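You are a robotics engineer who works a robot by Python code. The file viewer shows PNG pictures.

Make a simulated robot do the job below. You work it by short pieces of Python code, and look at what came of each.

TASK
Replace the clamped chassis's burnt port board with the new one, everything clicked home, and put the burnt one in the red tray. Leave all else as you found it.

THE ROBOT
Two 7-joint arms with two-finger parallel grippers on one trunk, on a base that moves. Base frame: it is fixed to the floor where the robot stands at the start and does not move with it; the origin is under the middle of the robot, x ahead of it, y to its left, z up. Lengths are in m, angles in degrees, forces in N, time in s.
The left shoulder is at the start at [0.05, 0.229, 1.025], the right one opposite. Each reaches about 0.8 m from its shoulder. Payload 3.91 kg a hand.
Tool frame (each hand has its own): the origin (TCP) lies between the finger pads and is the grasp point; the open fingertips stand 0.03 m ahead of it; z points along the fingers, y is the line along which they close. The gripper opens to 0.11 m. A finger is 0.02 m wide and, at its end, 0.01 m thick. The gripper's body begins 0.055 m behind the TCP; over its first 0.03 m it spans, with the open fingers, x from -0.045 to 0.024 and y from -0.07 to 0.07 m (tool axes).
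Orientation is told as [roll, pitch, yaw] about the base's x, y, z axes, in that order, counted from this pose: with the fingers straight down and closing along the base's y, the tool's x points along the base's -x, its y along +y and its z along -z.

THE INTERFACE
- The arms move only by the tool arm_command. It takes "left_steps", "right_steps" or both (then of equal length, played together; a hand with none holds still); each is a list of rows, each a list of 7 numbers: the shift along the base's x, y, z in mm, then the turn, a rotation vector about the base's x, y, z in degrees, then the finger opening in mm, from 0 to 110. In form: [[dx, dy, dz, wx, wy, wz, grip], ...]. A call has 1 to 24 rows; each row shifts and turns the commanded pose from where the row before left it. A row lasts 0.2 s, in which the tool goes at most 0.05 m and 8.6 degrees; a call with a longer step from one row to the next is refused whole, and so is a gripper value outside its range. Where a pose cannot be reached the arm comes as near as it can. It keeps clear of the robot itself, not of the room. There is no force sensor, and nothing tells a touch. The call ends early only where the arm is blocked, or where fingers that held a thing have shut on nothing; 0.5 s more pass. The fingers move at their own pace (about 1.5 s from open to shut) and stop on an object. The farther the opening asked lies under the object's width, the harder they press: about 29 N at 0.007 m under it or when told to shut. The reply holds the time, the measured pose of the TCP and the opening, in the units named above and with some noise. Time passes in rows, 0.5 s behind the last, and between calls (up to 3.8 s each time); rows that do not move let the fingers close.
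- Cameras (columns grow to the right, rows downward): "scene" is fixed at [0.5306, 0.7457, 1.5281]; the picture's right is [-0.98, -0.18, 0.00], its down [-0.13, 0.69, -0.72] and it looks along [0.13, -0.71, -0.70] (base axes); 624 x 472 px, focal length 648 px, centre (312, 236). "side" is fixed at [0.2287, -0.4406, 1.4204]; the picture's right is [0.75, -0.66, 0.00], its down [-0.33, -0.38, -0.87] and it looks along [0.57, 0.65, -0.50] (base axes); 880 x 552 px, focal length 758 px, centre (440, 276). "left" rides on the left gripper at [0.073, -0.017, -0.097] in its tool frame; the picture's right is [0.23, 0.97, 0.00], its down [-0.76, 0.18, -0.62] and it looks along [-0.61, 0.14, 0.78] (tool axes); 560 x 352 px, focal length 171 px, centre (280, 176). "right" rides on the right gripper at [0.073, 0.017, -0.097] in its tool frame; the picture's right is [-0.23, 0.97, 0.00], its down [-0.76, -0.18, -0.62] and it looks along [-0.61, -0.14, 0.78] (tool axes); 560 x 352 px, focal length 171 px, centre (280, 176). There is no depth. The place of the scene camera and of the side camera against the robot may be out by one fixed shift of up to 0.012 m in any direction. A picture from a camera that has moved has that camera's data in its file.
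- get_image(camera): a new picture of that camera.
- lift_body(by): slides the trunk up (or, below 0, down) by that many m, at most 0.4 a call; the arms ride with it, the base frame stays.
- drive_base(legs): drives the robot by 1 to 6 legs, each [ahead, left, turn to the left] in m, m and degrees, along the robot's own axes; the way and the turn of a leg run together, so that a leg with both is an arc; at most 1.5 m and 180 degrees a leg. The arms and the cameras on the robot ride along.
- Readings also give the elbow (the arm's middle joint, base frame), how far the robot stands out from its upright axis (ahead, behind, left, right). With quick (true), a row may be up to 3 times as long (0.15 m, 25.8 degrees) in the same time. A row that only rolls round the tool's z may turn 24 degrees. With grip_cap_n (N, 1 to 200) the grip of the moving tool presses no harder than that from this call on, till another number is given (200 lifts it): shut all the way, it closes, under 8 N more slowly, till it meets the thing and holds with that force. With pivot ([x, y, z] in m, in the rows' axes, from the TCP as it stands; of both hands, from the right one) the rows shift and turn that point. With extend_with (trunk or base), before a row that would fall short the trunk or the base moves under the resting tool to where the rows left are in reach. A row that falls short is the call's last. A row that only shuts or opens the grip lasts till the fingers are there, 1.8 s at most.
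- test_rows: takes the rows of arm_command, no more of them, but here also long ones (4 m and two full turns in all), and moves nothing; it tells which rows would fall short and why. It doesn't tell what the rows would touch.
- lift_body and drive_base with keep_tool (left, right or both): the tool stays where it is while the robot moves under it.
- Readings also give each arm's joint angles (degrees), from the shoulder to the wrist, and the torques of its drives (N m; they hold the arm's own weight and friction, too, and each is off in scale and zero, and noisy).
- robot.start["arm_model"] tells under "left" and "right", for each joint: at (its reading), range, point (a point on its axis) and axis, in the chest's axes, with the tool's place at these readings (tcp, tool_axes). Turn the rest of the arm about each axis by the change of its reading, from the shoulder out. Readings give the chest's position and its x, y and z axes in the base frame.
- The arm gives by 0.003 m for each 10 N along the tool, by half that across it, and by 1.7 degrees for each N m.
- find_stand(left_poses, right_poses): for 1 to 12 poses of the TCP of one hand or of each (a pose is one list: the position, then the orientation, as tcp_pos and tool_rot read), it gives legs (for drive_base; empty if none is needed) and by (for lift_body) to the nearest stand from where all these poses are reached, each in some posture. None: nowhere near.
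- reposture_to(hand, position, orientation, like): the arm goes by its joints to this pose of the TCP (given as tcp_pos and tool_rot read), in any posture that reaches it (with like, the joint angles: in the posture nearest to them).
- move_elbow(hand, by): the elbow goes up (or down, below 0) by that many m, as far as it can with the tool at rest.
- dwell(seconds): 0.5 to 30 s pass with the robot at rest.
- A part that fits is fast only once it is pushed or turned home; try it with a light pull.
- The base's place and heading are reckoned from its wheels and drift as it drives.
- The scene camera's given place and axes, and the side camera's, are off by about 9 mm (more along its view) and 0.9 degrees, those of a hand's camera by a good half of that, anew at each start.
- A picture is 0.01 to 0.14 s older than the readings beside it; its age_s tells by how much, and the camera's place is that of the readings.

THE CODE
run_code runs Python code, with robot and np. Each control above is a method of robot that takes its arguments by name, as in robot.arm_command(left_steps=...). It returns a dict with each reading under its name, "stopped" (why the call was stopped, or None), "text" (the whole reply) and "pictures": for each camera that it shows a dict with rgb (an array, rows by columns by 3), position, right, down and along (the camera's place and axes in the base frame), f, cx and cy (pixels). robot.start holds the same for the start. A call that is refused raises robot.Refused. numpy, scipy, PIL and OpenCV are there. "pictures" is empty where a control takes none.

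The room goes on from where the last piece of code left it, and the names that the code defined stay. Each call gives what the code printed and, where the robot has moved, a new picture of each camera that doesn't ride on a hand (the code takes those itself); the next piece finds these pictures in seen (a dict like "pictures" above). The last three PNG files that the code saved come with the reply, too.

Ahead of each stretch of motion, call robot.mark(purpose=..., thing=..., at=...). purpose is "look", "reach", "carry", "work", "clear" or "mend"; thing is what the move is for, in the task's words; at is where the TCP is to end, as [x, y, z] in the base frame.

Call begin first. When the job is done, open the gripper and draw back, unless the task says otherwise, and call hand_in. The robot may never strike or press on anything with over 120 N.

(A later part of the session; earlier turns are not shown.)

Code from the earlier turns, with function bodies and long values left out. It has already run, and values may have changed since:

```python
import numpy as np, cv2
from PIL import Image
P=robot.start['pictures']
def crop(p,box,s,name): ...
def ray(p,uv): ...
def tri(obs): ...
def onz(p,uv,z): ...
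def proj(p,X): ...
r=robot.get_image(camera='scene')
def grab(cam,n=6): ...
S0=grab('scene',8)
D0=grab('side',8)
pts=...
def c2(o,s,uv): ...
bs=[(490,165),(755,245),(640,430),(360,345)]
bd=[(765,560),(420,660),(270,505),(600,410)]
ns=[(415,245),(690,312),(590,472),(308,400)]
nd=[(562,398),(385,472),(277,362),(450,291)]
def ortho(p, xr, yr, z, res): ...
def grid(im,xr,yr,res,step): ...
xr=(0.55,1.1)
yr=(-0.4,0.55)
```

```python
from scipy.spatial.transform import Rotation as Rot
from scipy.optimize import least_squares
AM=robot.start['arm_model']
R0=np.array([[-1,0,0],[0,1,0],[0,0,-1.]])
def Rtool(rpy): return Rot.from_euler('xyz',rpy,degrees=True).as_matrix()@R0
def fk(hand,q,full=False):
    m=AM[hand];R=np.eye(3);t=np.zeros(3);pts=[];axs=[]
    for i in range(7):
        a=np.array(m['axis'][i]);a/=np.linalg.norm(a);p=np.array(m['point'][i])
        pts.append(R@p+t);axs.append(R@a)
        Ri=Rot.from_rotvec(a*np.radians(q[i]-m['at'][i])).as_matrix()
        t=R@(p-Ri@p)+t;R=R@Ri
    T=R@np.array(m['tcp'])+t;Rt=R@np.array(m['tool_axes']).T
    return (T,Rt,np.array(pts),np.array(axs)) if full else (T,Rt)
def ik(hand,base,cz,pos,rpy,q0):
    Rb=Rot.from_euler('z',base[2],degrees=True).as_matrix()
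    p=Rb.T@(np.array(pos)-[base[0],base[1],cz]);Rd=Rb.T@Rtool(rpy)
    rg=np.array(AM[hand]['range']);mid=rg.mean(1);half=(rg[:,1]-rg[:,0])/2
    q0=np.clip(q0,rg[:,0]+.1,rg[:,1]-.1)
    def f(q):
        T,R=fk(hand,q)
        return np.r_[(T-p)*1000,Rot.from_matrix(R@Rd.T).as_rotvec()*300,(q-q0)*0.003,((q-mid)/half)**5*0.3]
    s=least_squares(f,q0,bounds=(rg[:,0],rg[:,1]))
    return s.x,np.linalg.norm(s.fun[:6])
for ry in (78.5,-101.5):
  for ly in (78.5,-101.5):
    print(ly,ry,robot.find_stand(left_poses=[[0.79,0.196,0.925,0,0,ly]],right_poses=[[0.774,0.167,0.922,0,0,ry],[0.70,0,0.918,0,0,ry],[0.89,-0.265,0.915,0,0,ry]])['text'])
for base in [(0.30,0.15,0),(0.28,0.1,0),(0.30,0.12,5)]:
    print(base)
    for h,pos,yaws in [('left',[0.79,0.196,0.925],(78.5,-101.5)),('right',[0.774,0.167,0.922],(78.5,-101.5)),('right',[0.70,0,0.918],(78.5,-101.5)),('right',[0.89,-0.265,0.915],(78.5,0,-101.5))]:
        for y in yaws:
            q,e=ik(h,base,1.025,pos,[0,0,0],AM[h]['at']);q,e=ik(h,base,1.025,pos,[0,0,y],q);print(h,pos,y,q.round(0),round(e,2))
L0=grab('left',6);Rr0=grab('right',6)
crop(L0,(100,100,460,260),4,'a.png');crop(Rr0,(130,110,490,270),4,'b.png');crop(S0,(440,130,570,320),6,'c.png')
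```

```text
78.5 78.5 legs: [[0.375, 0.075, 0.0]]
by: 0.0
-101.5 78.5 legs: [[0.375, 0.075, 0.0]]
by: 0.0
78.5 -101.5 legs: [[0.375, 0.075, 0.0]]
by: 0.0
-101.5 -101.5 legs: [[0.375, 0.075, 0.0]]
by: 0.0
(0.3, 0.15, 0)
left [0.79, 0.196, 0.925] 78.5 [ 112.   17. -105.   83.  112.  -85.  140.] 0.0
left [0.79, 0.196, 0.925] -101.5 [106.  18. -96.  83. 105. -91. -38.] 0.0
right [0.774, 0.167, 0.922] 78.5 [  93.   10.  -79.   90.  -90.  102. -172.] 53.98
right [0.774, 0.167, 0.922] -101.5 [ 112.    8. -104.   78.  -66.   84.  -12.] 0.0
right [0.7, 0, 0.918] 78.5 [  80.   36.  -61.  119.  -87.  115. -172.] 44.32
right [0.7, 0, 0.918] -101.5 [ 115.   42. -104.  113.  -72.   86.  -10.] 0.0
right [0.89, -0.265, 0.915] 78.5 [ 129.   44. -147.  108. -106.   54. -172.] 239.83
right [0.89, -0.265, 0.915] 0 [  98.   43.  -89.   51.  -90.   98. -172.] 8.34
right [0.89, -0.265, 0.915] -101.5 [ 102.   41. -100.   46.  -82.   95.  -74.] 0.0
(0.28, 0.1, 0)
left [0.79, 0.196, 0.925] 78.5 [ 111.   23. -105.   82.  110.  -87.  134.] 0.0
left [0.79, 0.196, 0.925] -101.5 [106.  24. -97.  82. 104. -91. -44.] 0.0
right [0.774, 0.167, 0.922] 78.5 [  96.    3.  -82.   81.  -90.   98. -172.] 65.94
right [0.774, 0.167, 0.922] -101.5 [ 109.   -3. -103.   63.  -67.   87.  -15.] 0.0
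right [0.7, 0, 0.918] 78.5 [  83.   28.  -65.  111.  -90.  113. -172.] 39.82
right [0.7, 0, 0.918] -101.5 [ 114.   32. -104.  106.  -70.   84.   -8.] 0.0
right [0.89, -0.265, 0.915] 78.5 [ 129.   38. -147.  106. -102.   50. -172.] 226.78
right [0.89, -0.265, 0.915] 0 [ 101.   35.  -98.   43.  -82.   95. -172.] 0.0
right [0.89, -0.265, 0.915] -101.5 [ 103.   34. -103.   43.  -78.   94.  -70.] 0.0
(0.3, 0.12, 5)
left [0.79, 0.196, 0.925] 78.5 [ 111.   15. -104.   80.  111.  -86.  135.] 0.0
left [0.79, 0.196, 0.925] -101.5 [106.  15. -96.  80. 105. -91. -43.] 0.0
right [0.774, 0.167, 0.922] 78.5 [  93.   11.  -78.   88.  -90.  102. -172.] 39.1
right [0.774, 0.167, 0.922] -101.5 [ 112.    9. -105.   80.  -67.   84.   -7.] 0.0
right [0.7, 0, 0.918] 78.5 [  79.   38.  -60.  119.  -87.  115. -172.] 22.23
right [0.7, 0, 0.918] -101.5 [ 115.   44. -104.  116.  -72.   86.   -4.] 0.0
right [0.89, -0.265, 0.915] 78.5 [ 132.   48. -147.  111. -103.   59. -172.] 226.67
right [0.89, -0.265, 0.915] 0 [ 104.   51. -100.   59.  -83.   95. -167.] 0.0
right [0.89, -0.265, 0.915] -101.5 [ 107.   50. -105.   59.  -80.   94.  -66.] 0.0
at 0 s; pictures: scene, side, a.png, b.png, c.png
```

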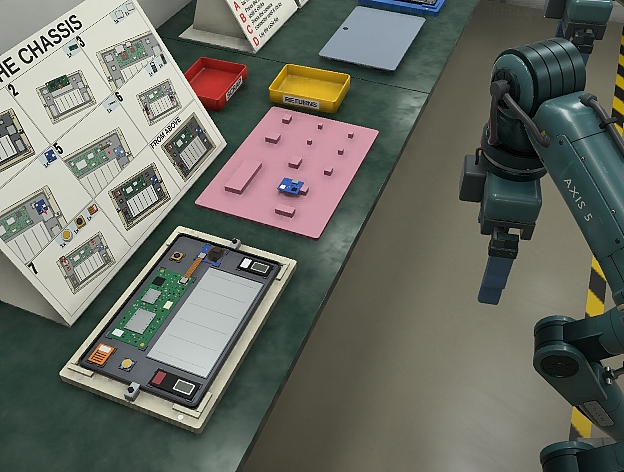

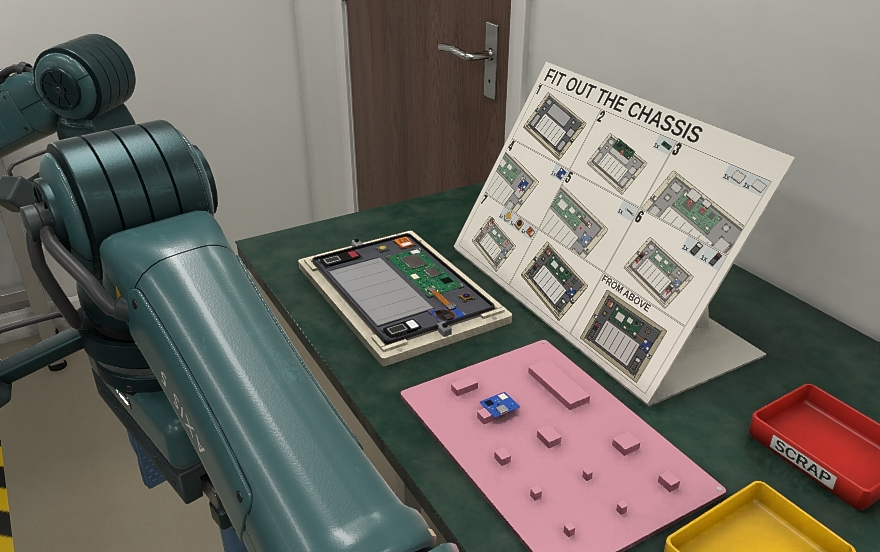

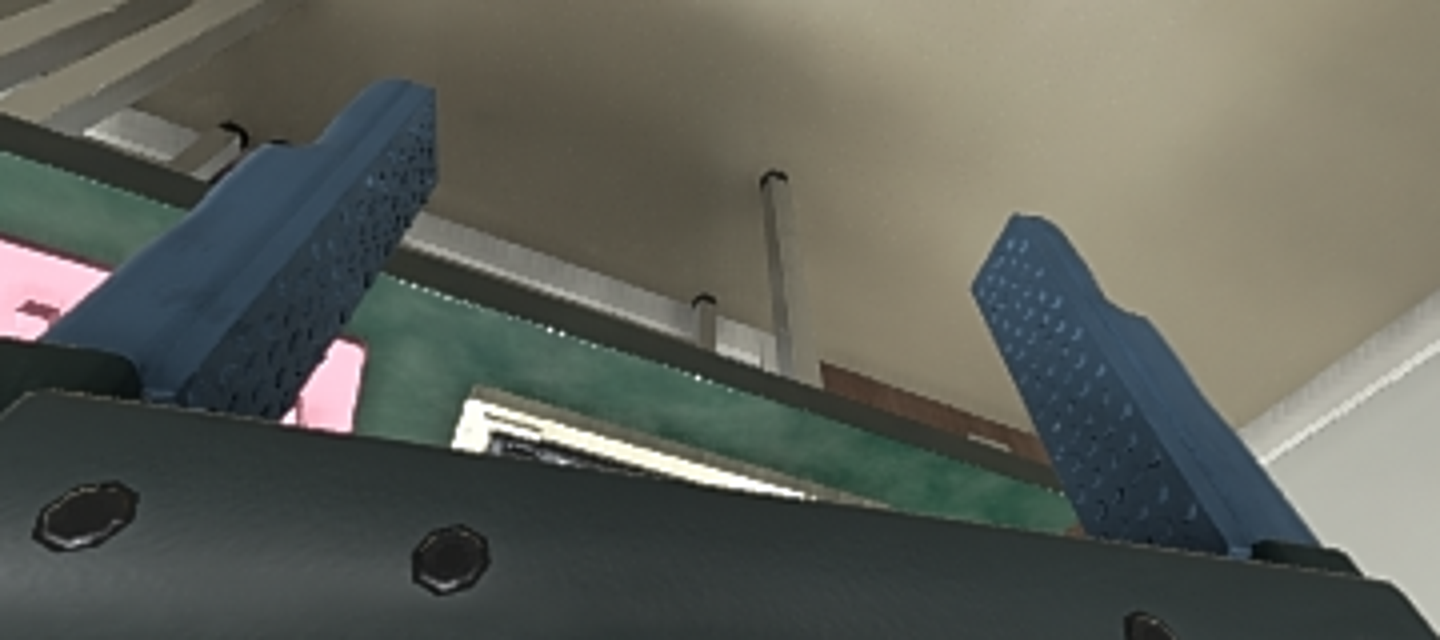

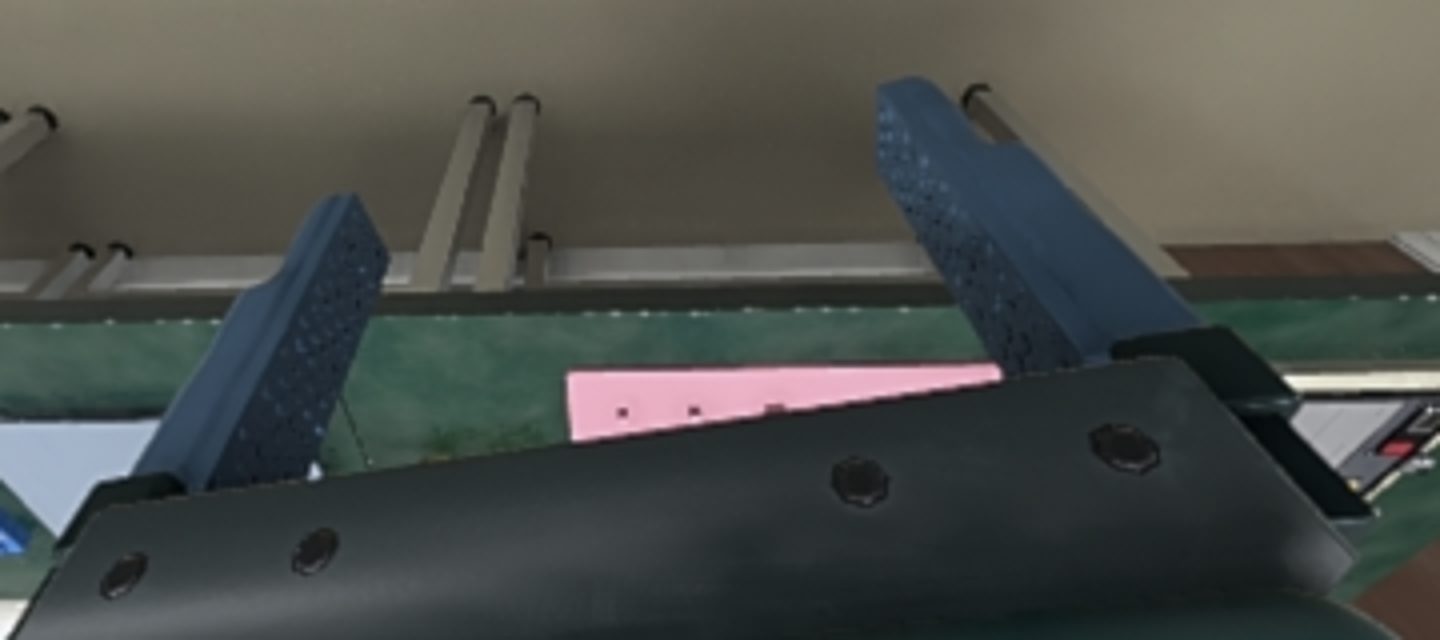

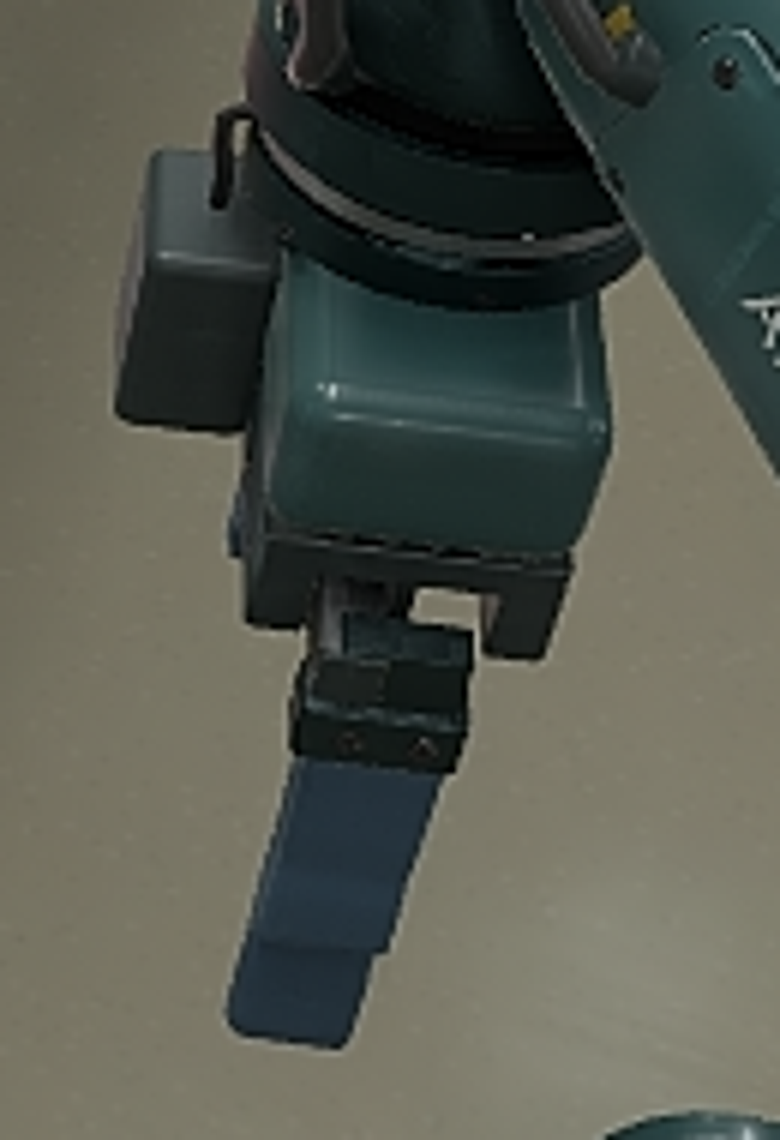

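```python
for uv in [(250.7,135.7),(261.2,135.2),(373.7,133.7),(264.5,170)]: print(onz(Rr0,uv,0.0))
for uv in [(159,90),(174,95),(473,139),(293,145)]: print(onz(L0,uv,0.0))
print('wheel',onz(Rr0,(258,30),0.08),onz(Rr0,(340,5),0.08))
print('card',tri([(S0,(228,145)),(D0,(649,404))]),tri([(S0,(70,326)),(D0,(454,248))]))
o,d=ray(D0,(794,157));
# card top right corner lies in the vertical plane through its bottom right corner
n=np.array([0.2,0.98,0]);X0=tri([(S0,(228,145)),(D0,(649,404))])[0];print(o+d*((X0-o)@n)/(d@n))
for uv in [(751,417),(809,384),(870,480)]: print('red rim',onz(D0,uv,0.907))
for uv in [(201,57),(248,66),(220,99)]: print('red rim s',onz(S0,uv,0.907))
```

```text
[ 0.7509 -0.4281  0.    ]
[ 0.7648 -0.3513  0.    ]
[0.9409 0.456  0.    ]
[ 1.0771 -0.4176  0.    ]
[ 0.7588 -0.4471  0.    ]
[ 0.7681 -0.3625  0.    ]
[0.5912 1.7089 0.    ]
[0.9344 0.4485 0.    ]
wheel [ 0.1994 -0.187   0.08  ] [0.2015 0.2033 0.08  ]
card (array([ 0.8308, -0.1012,  0.88  ]), [np.float64(0.001177854781842441), np.float64(0.0011778547818427566)]) (array([0.9156, 0.3087, 0.8842]), [np.float64(0.0023731338593627714), np.float64(0.002373133859362398)])
[ 0.9769 -0.131   1.1404]
red rim [ 0.8637 -0.199   0.907 ]
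red rim [ 0.9613 -0.2125  0.907 ]
red rim [ 0.8649 -0.317   0.907 ]
red rim s [ 0.9454 -0.3292  0.907 ]
red rim s [ 0.8482 -0.3126  0.907 ]
red rim s [ 0.868  -0.1932  0.907 ]
at 0 s; pictures: none, as the robot has not moved
```

```python
robot.mark(purpose='reach',thing='flex cable on the burnt port board',at=[0.75,0.353,1.04])
r=robot.drive_base(legs=[[0.32,0.12,0]])
print(r['text']);last=r
L1=grab('left',6);R1=grab('right',6)
crop(L1,(0,0,560,260),3,'a.png');crop(R1,(0,0,560,260),3,'b.png')
```

```text
clock: 2.3
left_tcp_pos: [0.7518, 0.3507, 1.0416]
left_tool_rot: [0.0, 0.1, 0.0]
left_gripper_width: 0.1097
left_joint angles: [107.8, 47.2, -75.6, 97.1, 106.9, -115.2, 55.2]
left_joint torques: [12.1, -1.55, 5.11, -0.85, -0.14, 0.07, -0.01]
left_elbow: [0.5847, 0.5594, 1.0988]
right_tcp_pos: [0.655, 0.0074, 1.0777]
right_tool_rot: [0.0, 0.1, 0.0]
right_gripper_width: 0.1101
right_joint angles: [111.1, 31.6, -66.6, 107.6, -59.6, 115.2, -93.2]
right_joint torques: [14.47, -0.02, 4.52, -1.36, -0.12, -0.13, 0.0]
right_elbow: [0.6202, -0.2601, 1.1295]
trunk travel left (down, up): [-0.245, 0.258]
robot x, y, heading: [0.3182, 0.1182, -0.2]
stands out: [0.479, 0.295, 0.512, 0.443]
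chest position: [0.3197, 0.1181, 1.0245]
chest axes: [[1.0, 0.0, 0.0004], [0.0, 1.0, 0.0001], [-0.0004, -0.0001, 1.0]]
at 2 s; pictures: scene, side, a.png, b.png
```

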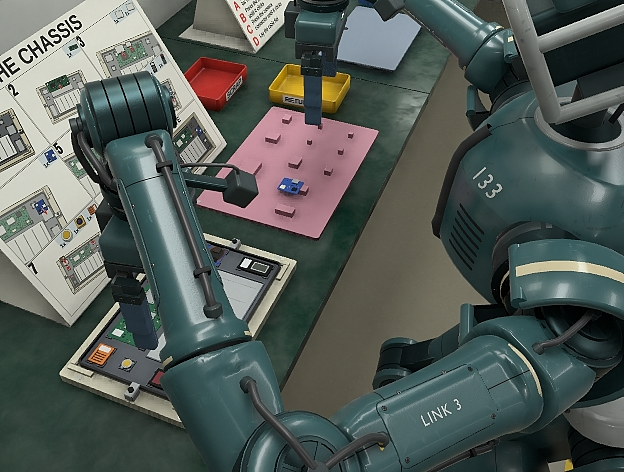

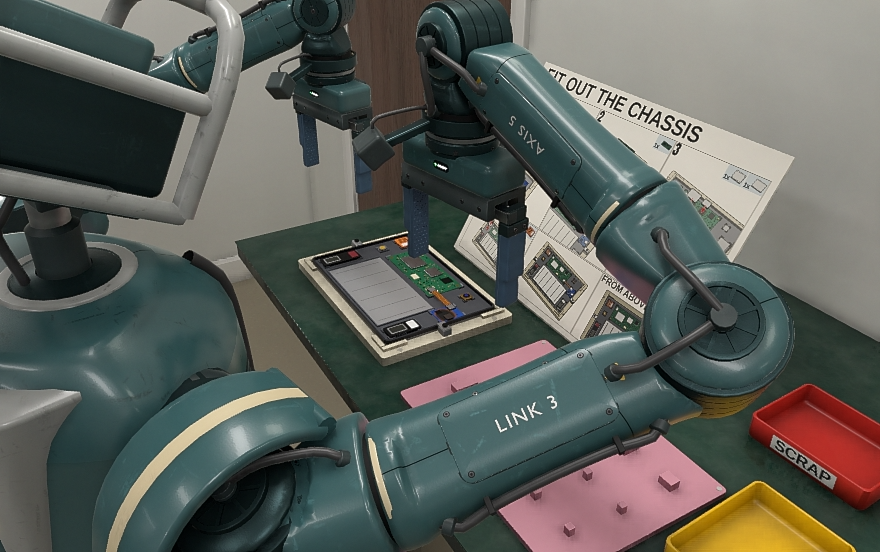

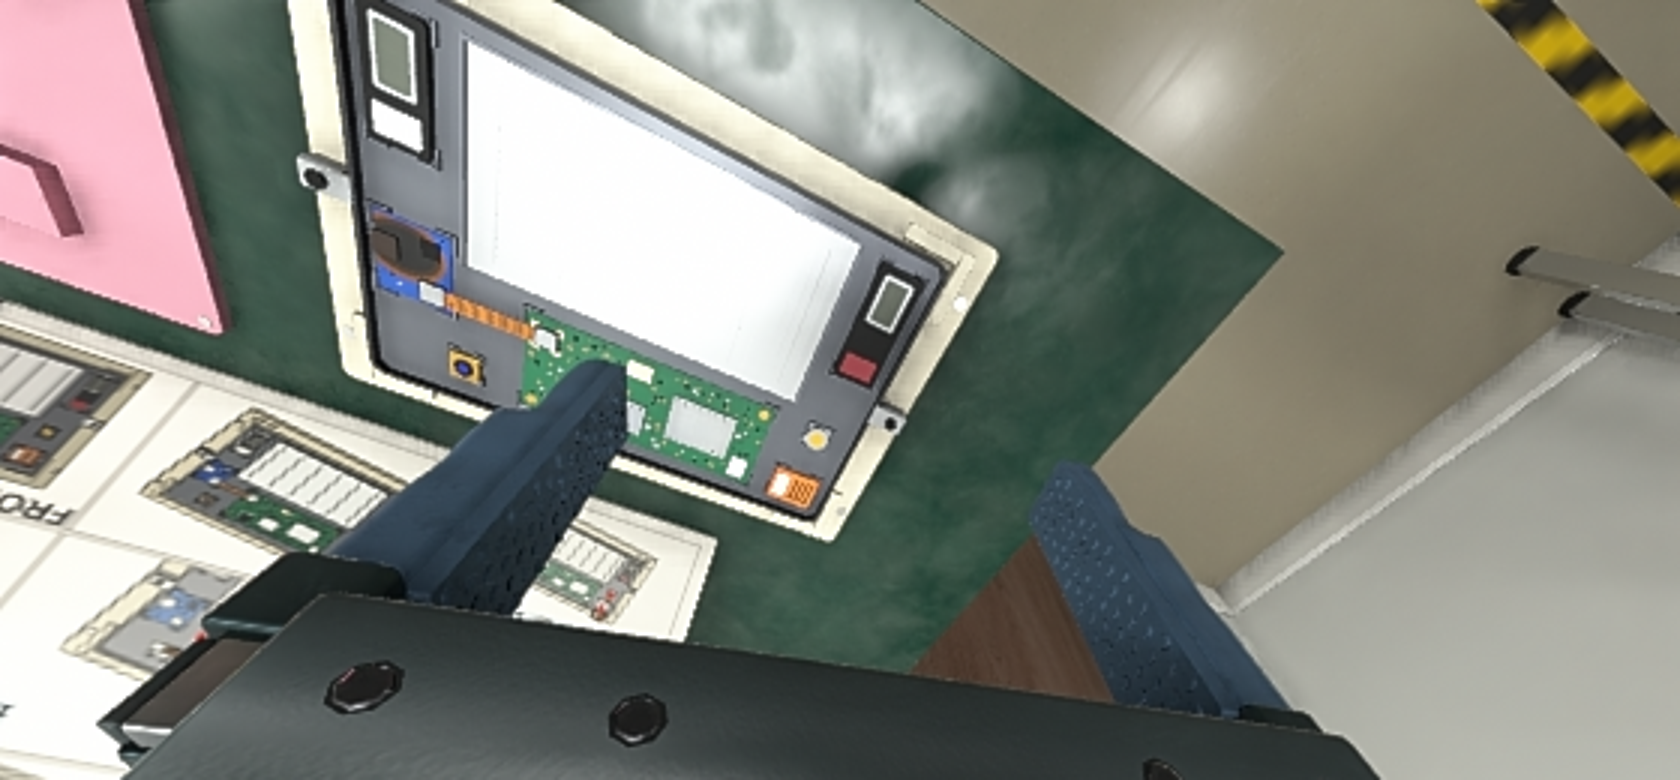

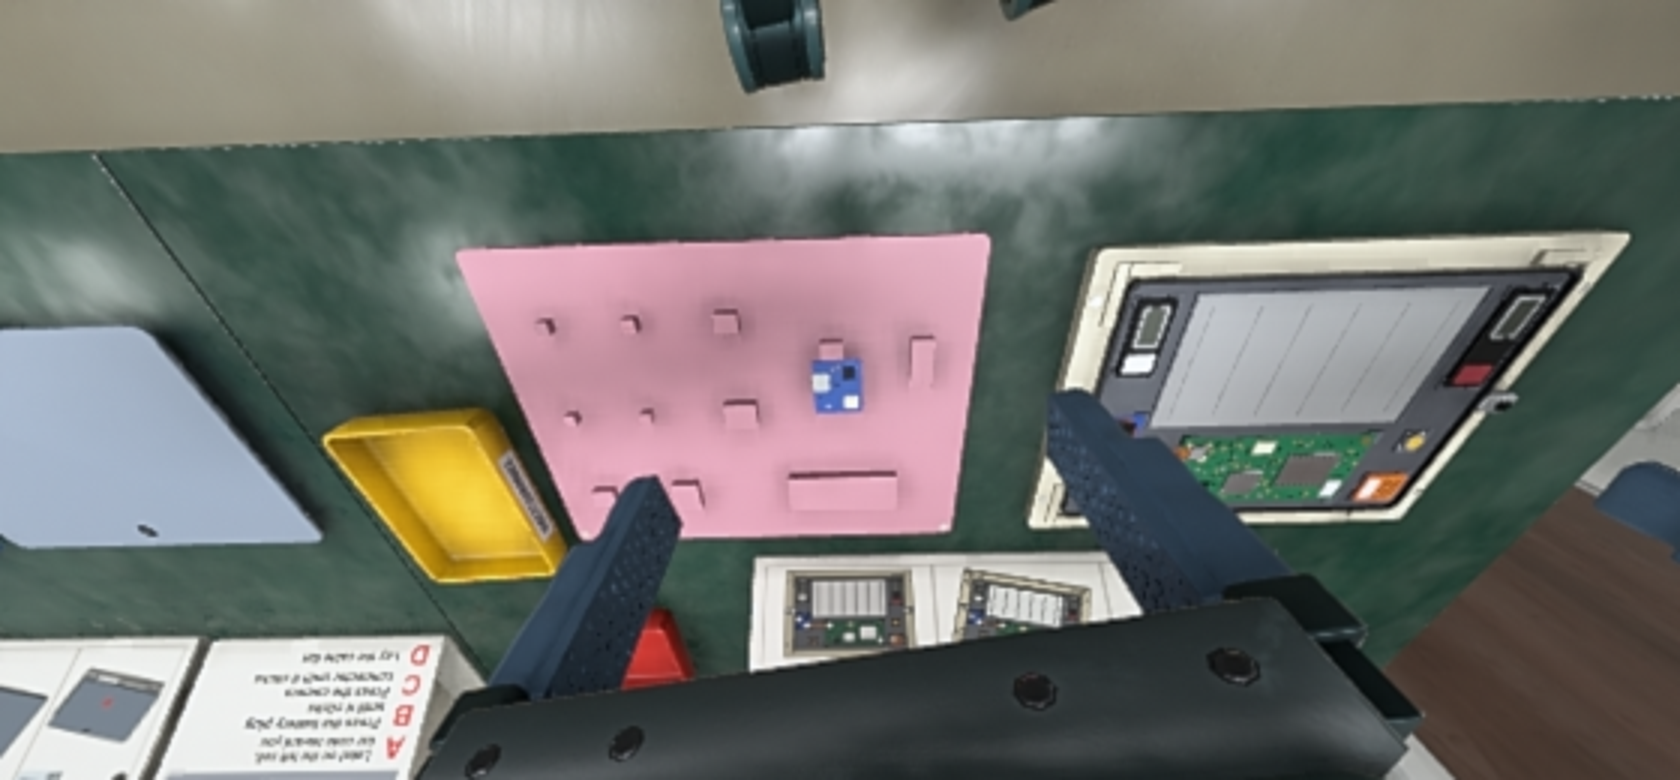

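```python
CAMT={'left':dict(p=np.array([0.073,-0.017,-0.097])),'right':dict(p=np.array([0.073,0.017,-0.097]))}
print([robot.get_image(camera='left')['pictures']['left']['position'] for i in range(3)])
cmd={h:dict(p=np.array(last[h+'_tcp_pos'],float),R=Rot.from_euler('xyz',[0,0,0],degrees=True),g=110.) for h in('left','right')}
def rows_to(h,way,n=None,ease=True,vmax=0.035,wmax=7.5,commit=True):
    """way: list of (pos,rpy,grip); smooth path through them"""
    c=cmd[h];Ps=[c['p']];Rs=[c['R']];Gs=[c['g']]
    for p,rpy,g in way:
        Ps.append(Ps[-1] if p is None else np.array(p,float));Rs.append(Rs[-1] if rpy is None else Rot.from_euler('xyz',rpy,degrees=True));Gs.append(Gs[-1] if g is None else g)
    L=[max(np.linalg.norm(Ps[i+1]-Ps[i])/vmax,np.degrees((Rs[i+1]*Rs[i].inv()).magnitude())/wmax,1e-3) for i in range(len(way))]
    S=np.r_[0,np.cumsum(L)]
    if n is None: n=int(np.ceil(S[-1]))+(2 if ease else 0)
    w=np.ones(n)
    if ease and n>=5: w[[0,-1]]=0.35;w[[1,-2]]=0.75
    elif ease and n>=3: w[[0,-1]]=0.5
    s=np.cumsum(w)/w.sum()*S[-1]
    rows=[];pp,pr=c['p'],c['R']
    for si in s:
        i=min(np.searchsorted(S,si-1e-9)-1,len(way)-1);i=max(i,0);u=min((si-S[i])/L[i],1)
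        p=Ps[i]+u*(Ps[i+1]-Ps[i]);R=Rot.from_rotvec((Rs[i+1]*Rs[i].inv()).as_rotvec()*u)*Rs[i]
        rows.append([*map(float,(p-pp)*1000),*map(float,np.degrees((R*pr.inv()).as_rotvec())),float(Gs[i+1])]);pp,pr=p,R
    if commit: cmd[h]=dict(p=Ps[-1],R=Rs[-1],g=Gs[-1])
    return rows
LOG=[]
def show(r,h):
    print(h,'t',r['clock'],'stopped',r['stopped'],'| cmd',cmd[h]['p'],'pos',r[h+'_tcp_pos'],'rot',r[h+'_tool_rot'],'w',r[h+'_gripper_width'],'\n   q',r[h+'_joint angles'],'tau',r[h+'_joint torques'],'chest',r['chest position'])
def go(h,way,n=None,ease=True,vmax=0.035,wmax=7.5,**kw):
    global last
    old=dict(cmd[h])
    rows=rows_to(h,way,n,ease,vmax,wmax)
    try: r=robot.arm_command(**{h+'_steps':rows},**kw)
    except robot.Refused as e:
        cmd[h]=old;raise
    last=r;LOG.append((h,dict(cmd[h]),{k:v for k,v in r.items() if k!='pictures'}));show(r,h);return r
way=[([0.791,0.197,0.975],[0,0,78.5],26)]
print(robot.test_rows(left_steps=rows_to('left',way,commit=False))['text'])
```

```text
[array([0.678 , 0.333 , 1.1391]), array([0.678 , 0.333 , 1.1391]), array([0.678 , 0.333 , 1.1391])]
every row is in reach
at 2 s; pictures: scene, side
```

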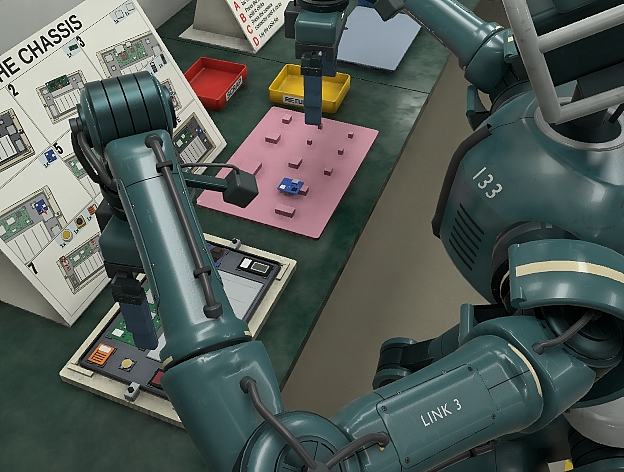

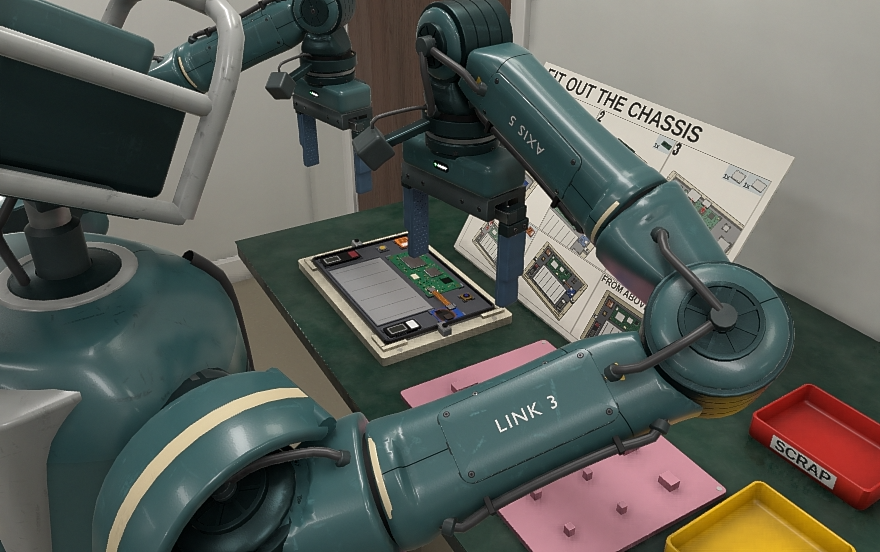

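```python
for k,uv in dict(lens=(464,367),portconn=(432,294),mainconn=(546,340),clamp=(315,179)).items():
    print(k,*tri([(L1,c2((0,0),3,uv)),(S0,pts[k][0]),(D0,pts[k][1])]),onz(L1,c2((0,0),3,uv),0.8977))
st1=last
robot.mark(purpose='reach',thing='flex cable on the burnt port board',at=[0.791,0.197,0.925])
r=go('left',way)
L2=grab('left',6);st2=r
crop(L2,(100,0,460,220),4,'a.png')
```

```text
lens [0.816  0.1776 0.8979] [np.float64(0.005949244778956448), np.float64(0.004992655860091847), np.float64(0.0011558978467149522)] [0.8095 0.1778 0.8977]
portconn [0.7828 0.1711 0.8976] [np.float64(0.00528756286714025), np.float64(0.004784857483565722), np.float64(0.0005965314161311936)] [0.7772 0.1713 0.8977]
mainconn [0.7924 0.219  0.8978] [np.float64(0.005278499010590981), np.float64(0.005222663690428494), np.float64(0.000567398833154772)] [0.787  0.2178 0.8977]
clamp [0.7459 0.1404 0.902 ] [np.float64(0.005058529429797629), np.float64(0.004728743611664477), np.float64(0.00046878391445973706)] [0.7418 0.1376 0.8977]
left t 5.4 stopped None | cmd [0.791 0.197 0.975] pos [0.7909, 0.1978, 0.9731] rot [0.2, 0.0, 78.6] w 0.0258 
   q [114.0, 23.9, -97.9, 87.4, 111.9, -93.3, 141.2] tau [13.44, -0.93, 5.39, -1.96, -0.15, 0.12, -0.08] chest [0.322, 0.1171, 1.0258]
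at 5 s; pictures: scene, side, a.png
```

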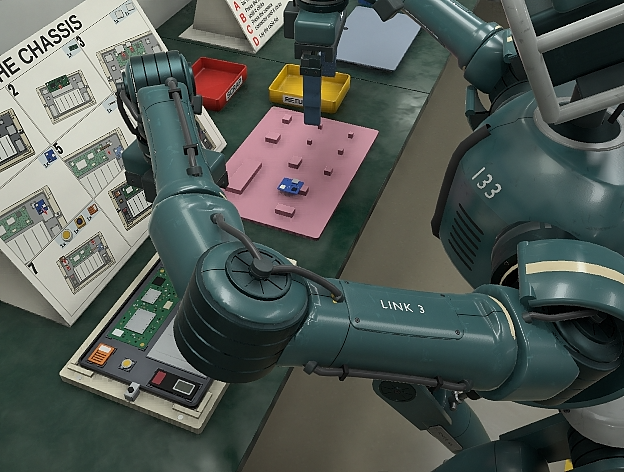

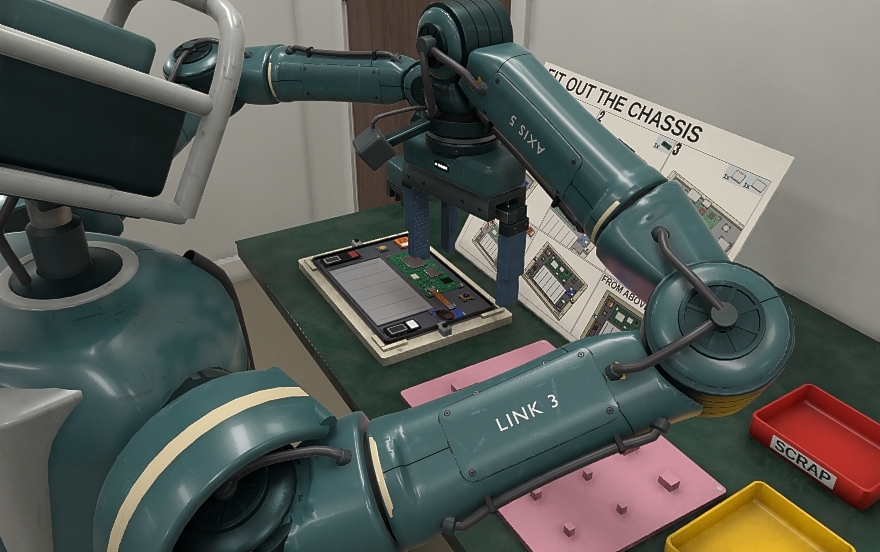

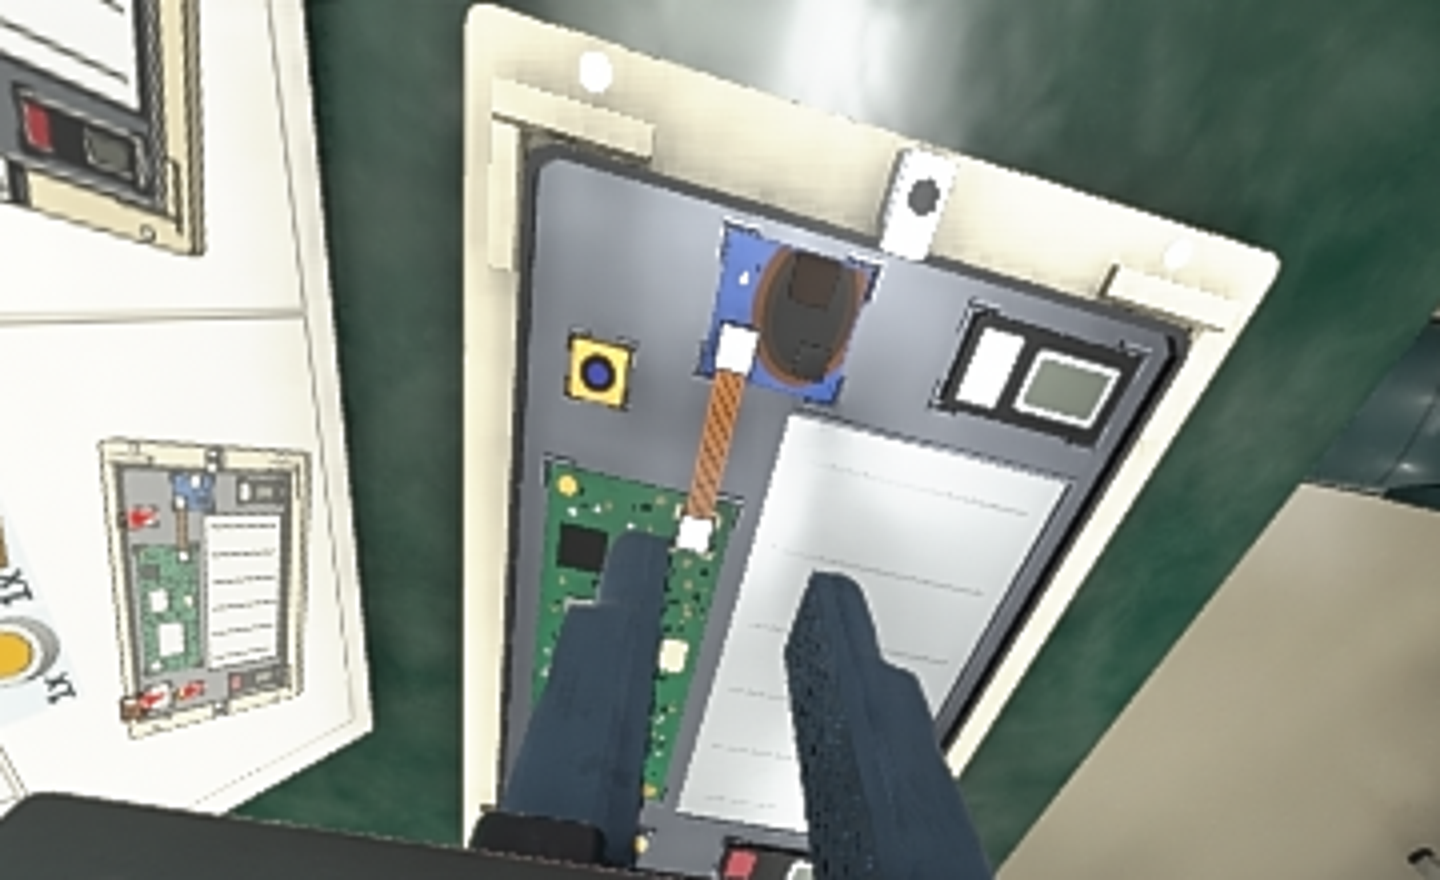

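```python
TH=np.radians(-11.5);U=np.array([np.cos(TH),np.sin(TH),0]);V=np.array([-np.sin(TH),np.cos(TH),0]);Z=np.array([0,0,1.])
O=np.array([0.78,0.18,0])
def W(u,v,z): return O+U*u/1000+V*v/1000+Z*z/1000
def B(X): X=np.array(X)-O;return np.array([X@U,X@V,X@Z])*1000
def orth(p,ur,vr,z,res,lab=True,step=5):
    us=ur[1]-(np.arange(int((ur[1]-ur[0])/res))+.5)*res;vs=vr[1]-(np.arange(int((vr[1]-vr[0])/res))+.5)*res
    A,Bv=np.meshgrid(us,vs,indexing='ij')
    X=O+A[...,None]*U/1000+Bv[...,None]*V/1000+Z*z/1000
    uv=proj(p,X)-0.5
    im=cv2.remap(np.asarray(p['rgb']).astype(np.float32),uv[...,0].astype(np.float32),uv[...,1].astype(np.float32),cv2.INTER_CUBIC)
    if not lab: return im
    im=np.ascontiguousarray(im.clip(0,255).astype(np.uint8))
    for u in np.arange(np.ceil(ur[0]/step)*step,ur[1],step):
        r=int((ur[1]-u)/res);cv2.putText(im,'%d'%u,(2,r+4),0,0.4,(255,0,0),1)
        for v in np.arange(np.ceil(vr[0]/step)*step,vr[1],step):
            cv2.circle(im,(int((vr[1]-v)/res),r),1,(255,0,0),-1)
    for v in np.arange(np.ceil(vr[0]/step)*step,vr[1],step): cv2.putText(im,'%d'%v,(int((vr[1]-v)/res)-8,12),0,0.4,(255,0,0),1)
    return im
def sv(im,n): Image.fromarray(np.asarray(im).clip(0,255).astype(np.uint8)).save(n)
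sv(orth(L2,(-40,50),(-50,60),896,0.1),'a.png')
sv(orth(L1,(-40,50),(-50,60),896,0.1),'b.png')
crop(L2,(255,45,335,150),12,'c.png')
```

```text
at 5 s; pictures: a.png, b.png, c.png
```

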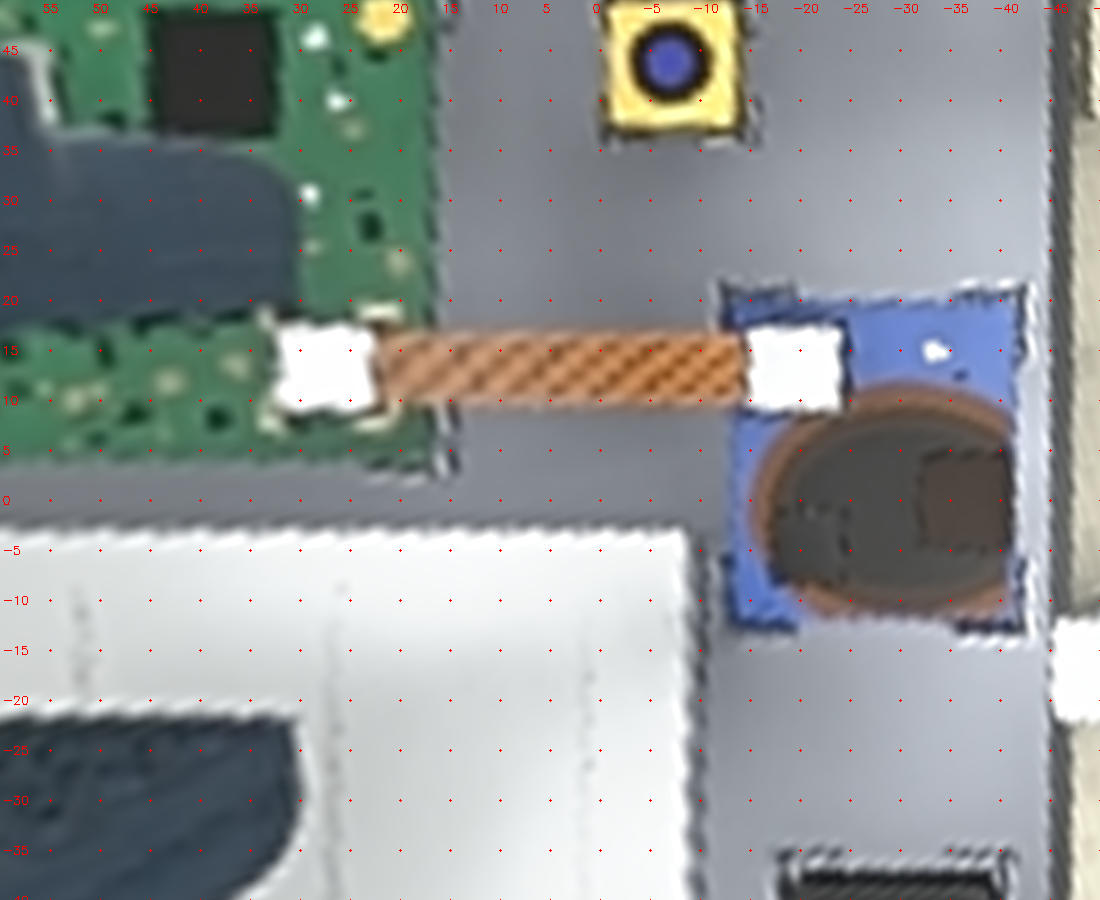

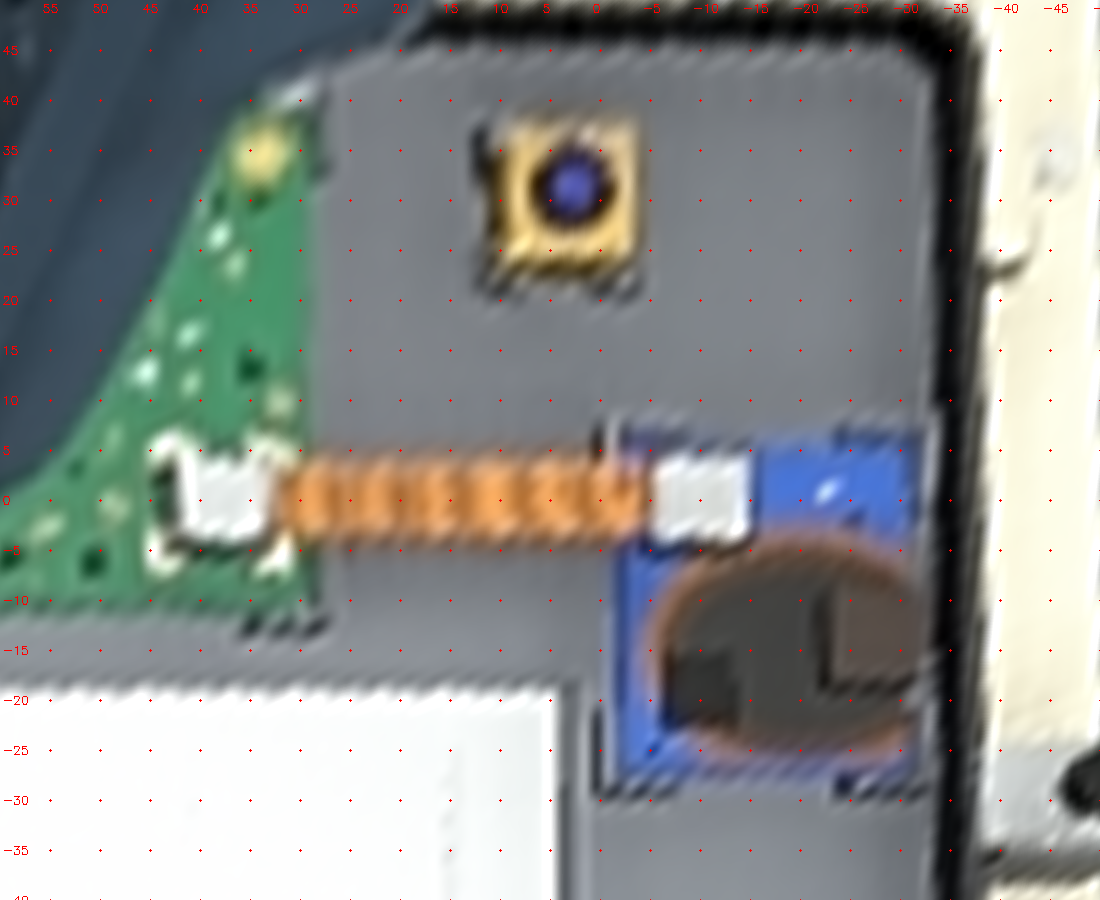

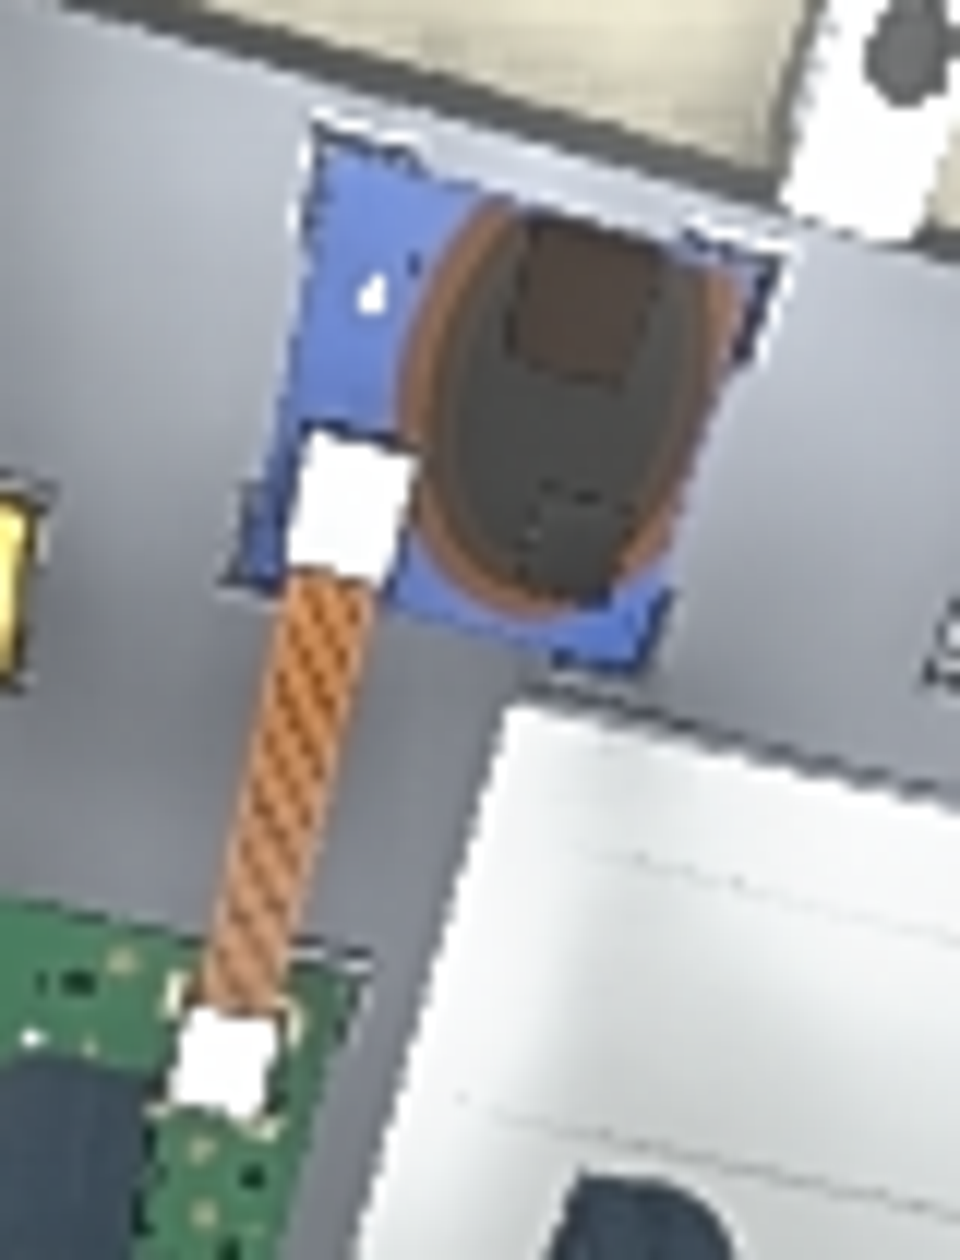

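```python
def cropg(p,box,s,name,step=5):
    x0,y0,x1,y1=box
    im=np.array(Image.fromarray(np.asarray(p['rgb'])[y0:y1,x0:x1].clip(0,255).astype(np.uint8)).resize(((x1-x0)*s,(y1-y0)*s),Image.BICUBIC))
    for x in range(int(np.ceil(x0/step)*step),x1,step):
        cv2.putText(im,str(x),((x-x0)*s-10,10),0,0.35,(255,0,0),1)
        for y in range(int(np.ceil(y0/step)*step),y1,step): cv2.circle(im,((x-x0)*s,(y-y0)*s),1,(255,0,0),-1)
    for y in range(int(np.ceil(y0/step)*step),y1,step): cv2.putText(im,str(y),(0,(y-y0)*s+3),0,0.35,(255,0,0),1)
    if name: sv(im,name)
    return im
def gam(p,g=0.6): q=dict(p);q['rgb']=255*(np.asarray(p['rgb'])/255.)**g;return q
sv(np.hstack([cropg(gam(L0),(180,112,220,157),14,None),cropg(gam(L0),(335,145,375,190),14,None)]),'a.png')
cropg(gam(L2),(240,122,330,180),14,'b.png')
sv(np.hstack([cropg(gam(Rr0),(195,148,235,193),14,None),cropg(gam(Rr0),(338,120,378,165),14,None)]),'c.png')
def camtool(p,st,h):
    Rt=Rtool(st[h+'_tool_rot']);return Rt.T@(p['position']-np.array(st[h+'_tcp_pos'])),Rt.T@np.array([p['right'],p['down'],p['along']]).T
for p,st,h in[(L0,robot.start,'left'),(L1,st1,'left'),(L2,st2,'left'),(Rr0,robot.start,'right'),(R1,st1,'right')]:
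    a,b=camtool(p,st,h);print(a,b.T.ravel())
```

```text
[ 0.0726 -0.0175 -0.0966] [ 0.2264  0.974   0.0006 -0.7599  0.177  -0.6255 -0.6094  0.1412  0.7802]
[ 0.074  -0.0177 -0.0974] [ 0.226   0.9741 -0.     -0.7612  0.1765 -0.6239 -0.6079  0.141   0.7814]
[ 0.0718 -0.0178 -0.098 ] [ 0.2264  0.9741 -0.0006 -0.7619  0.1767 -0.6231 -0.6069  0.1416  0.7822]
[ 0.0737  0.0193 -0.0965] [-0.2271  0.9738 -0.0003 -0.7611 -0.1777 -0.6238 -0.6075 -0.1415  0.7816]
[ 0.0728  0.0172 -0.0973] [-0.2262  0.9741 -0.0011 -0.7607 -0.1774 -0.6244 -0.6085 -0.1405  0.7811]
at 5 s; pictures: a.png, b.png, c.png
```

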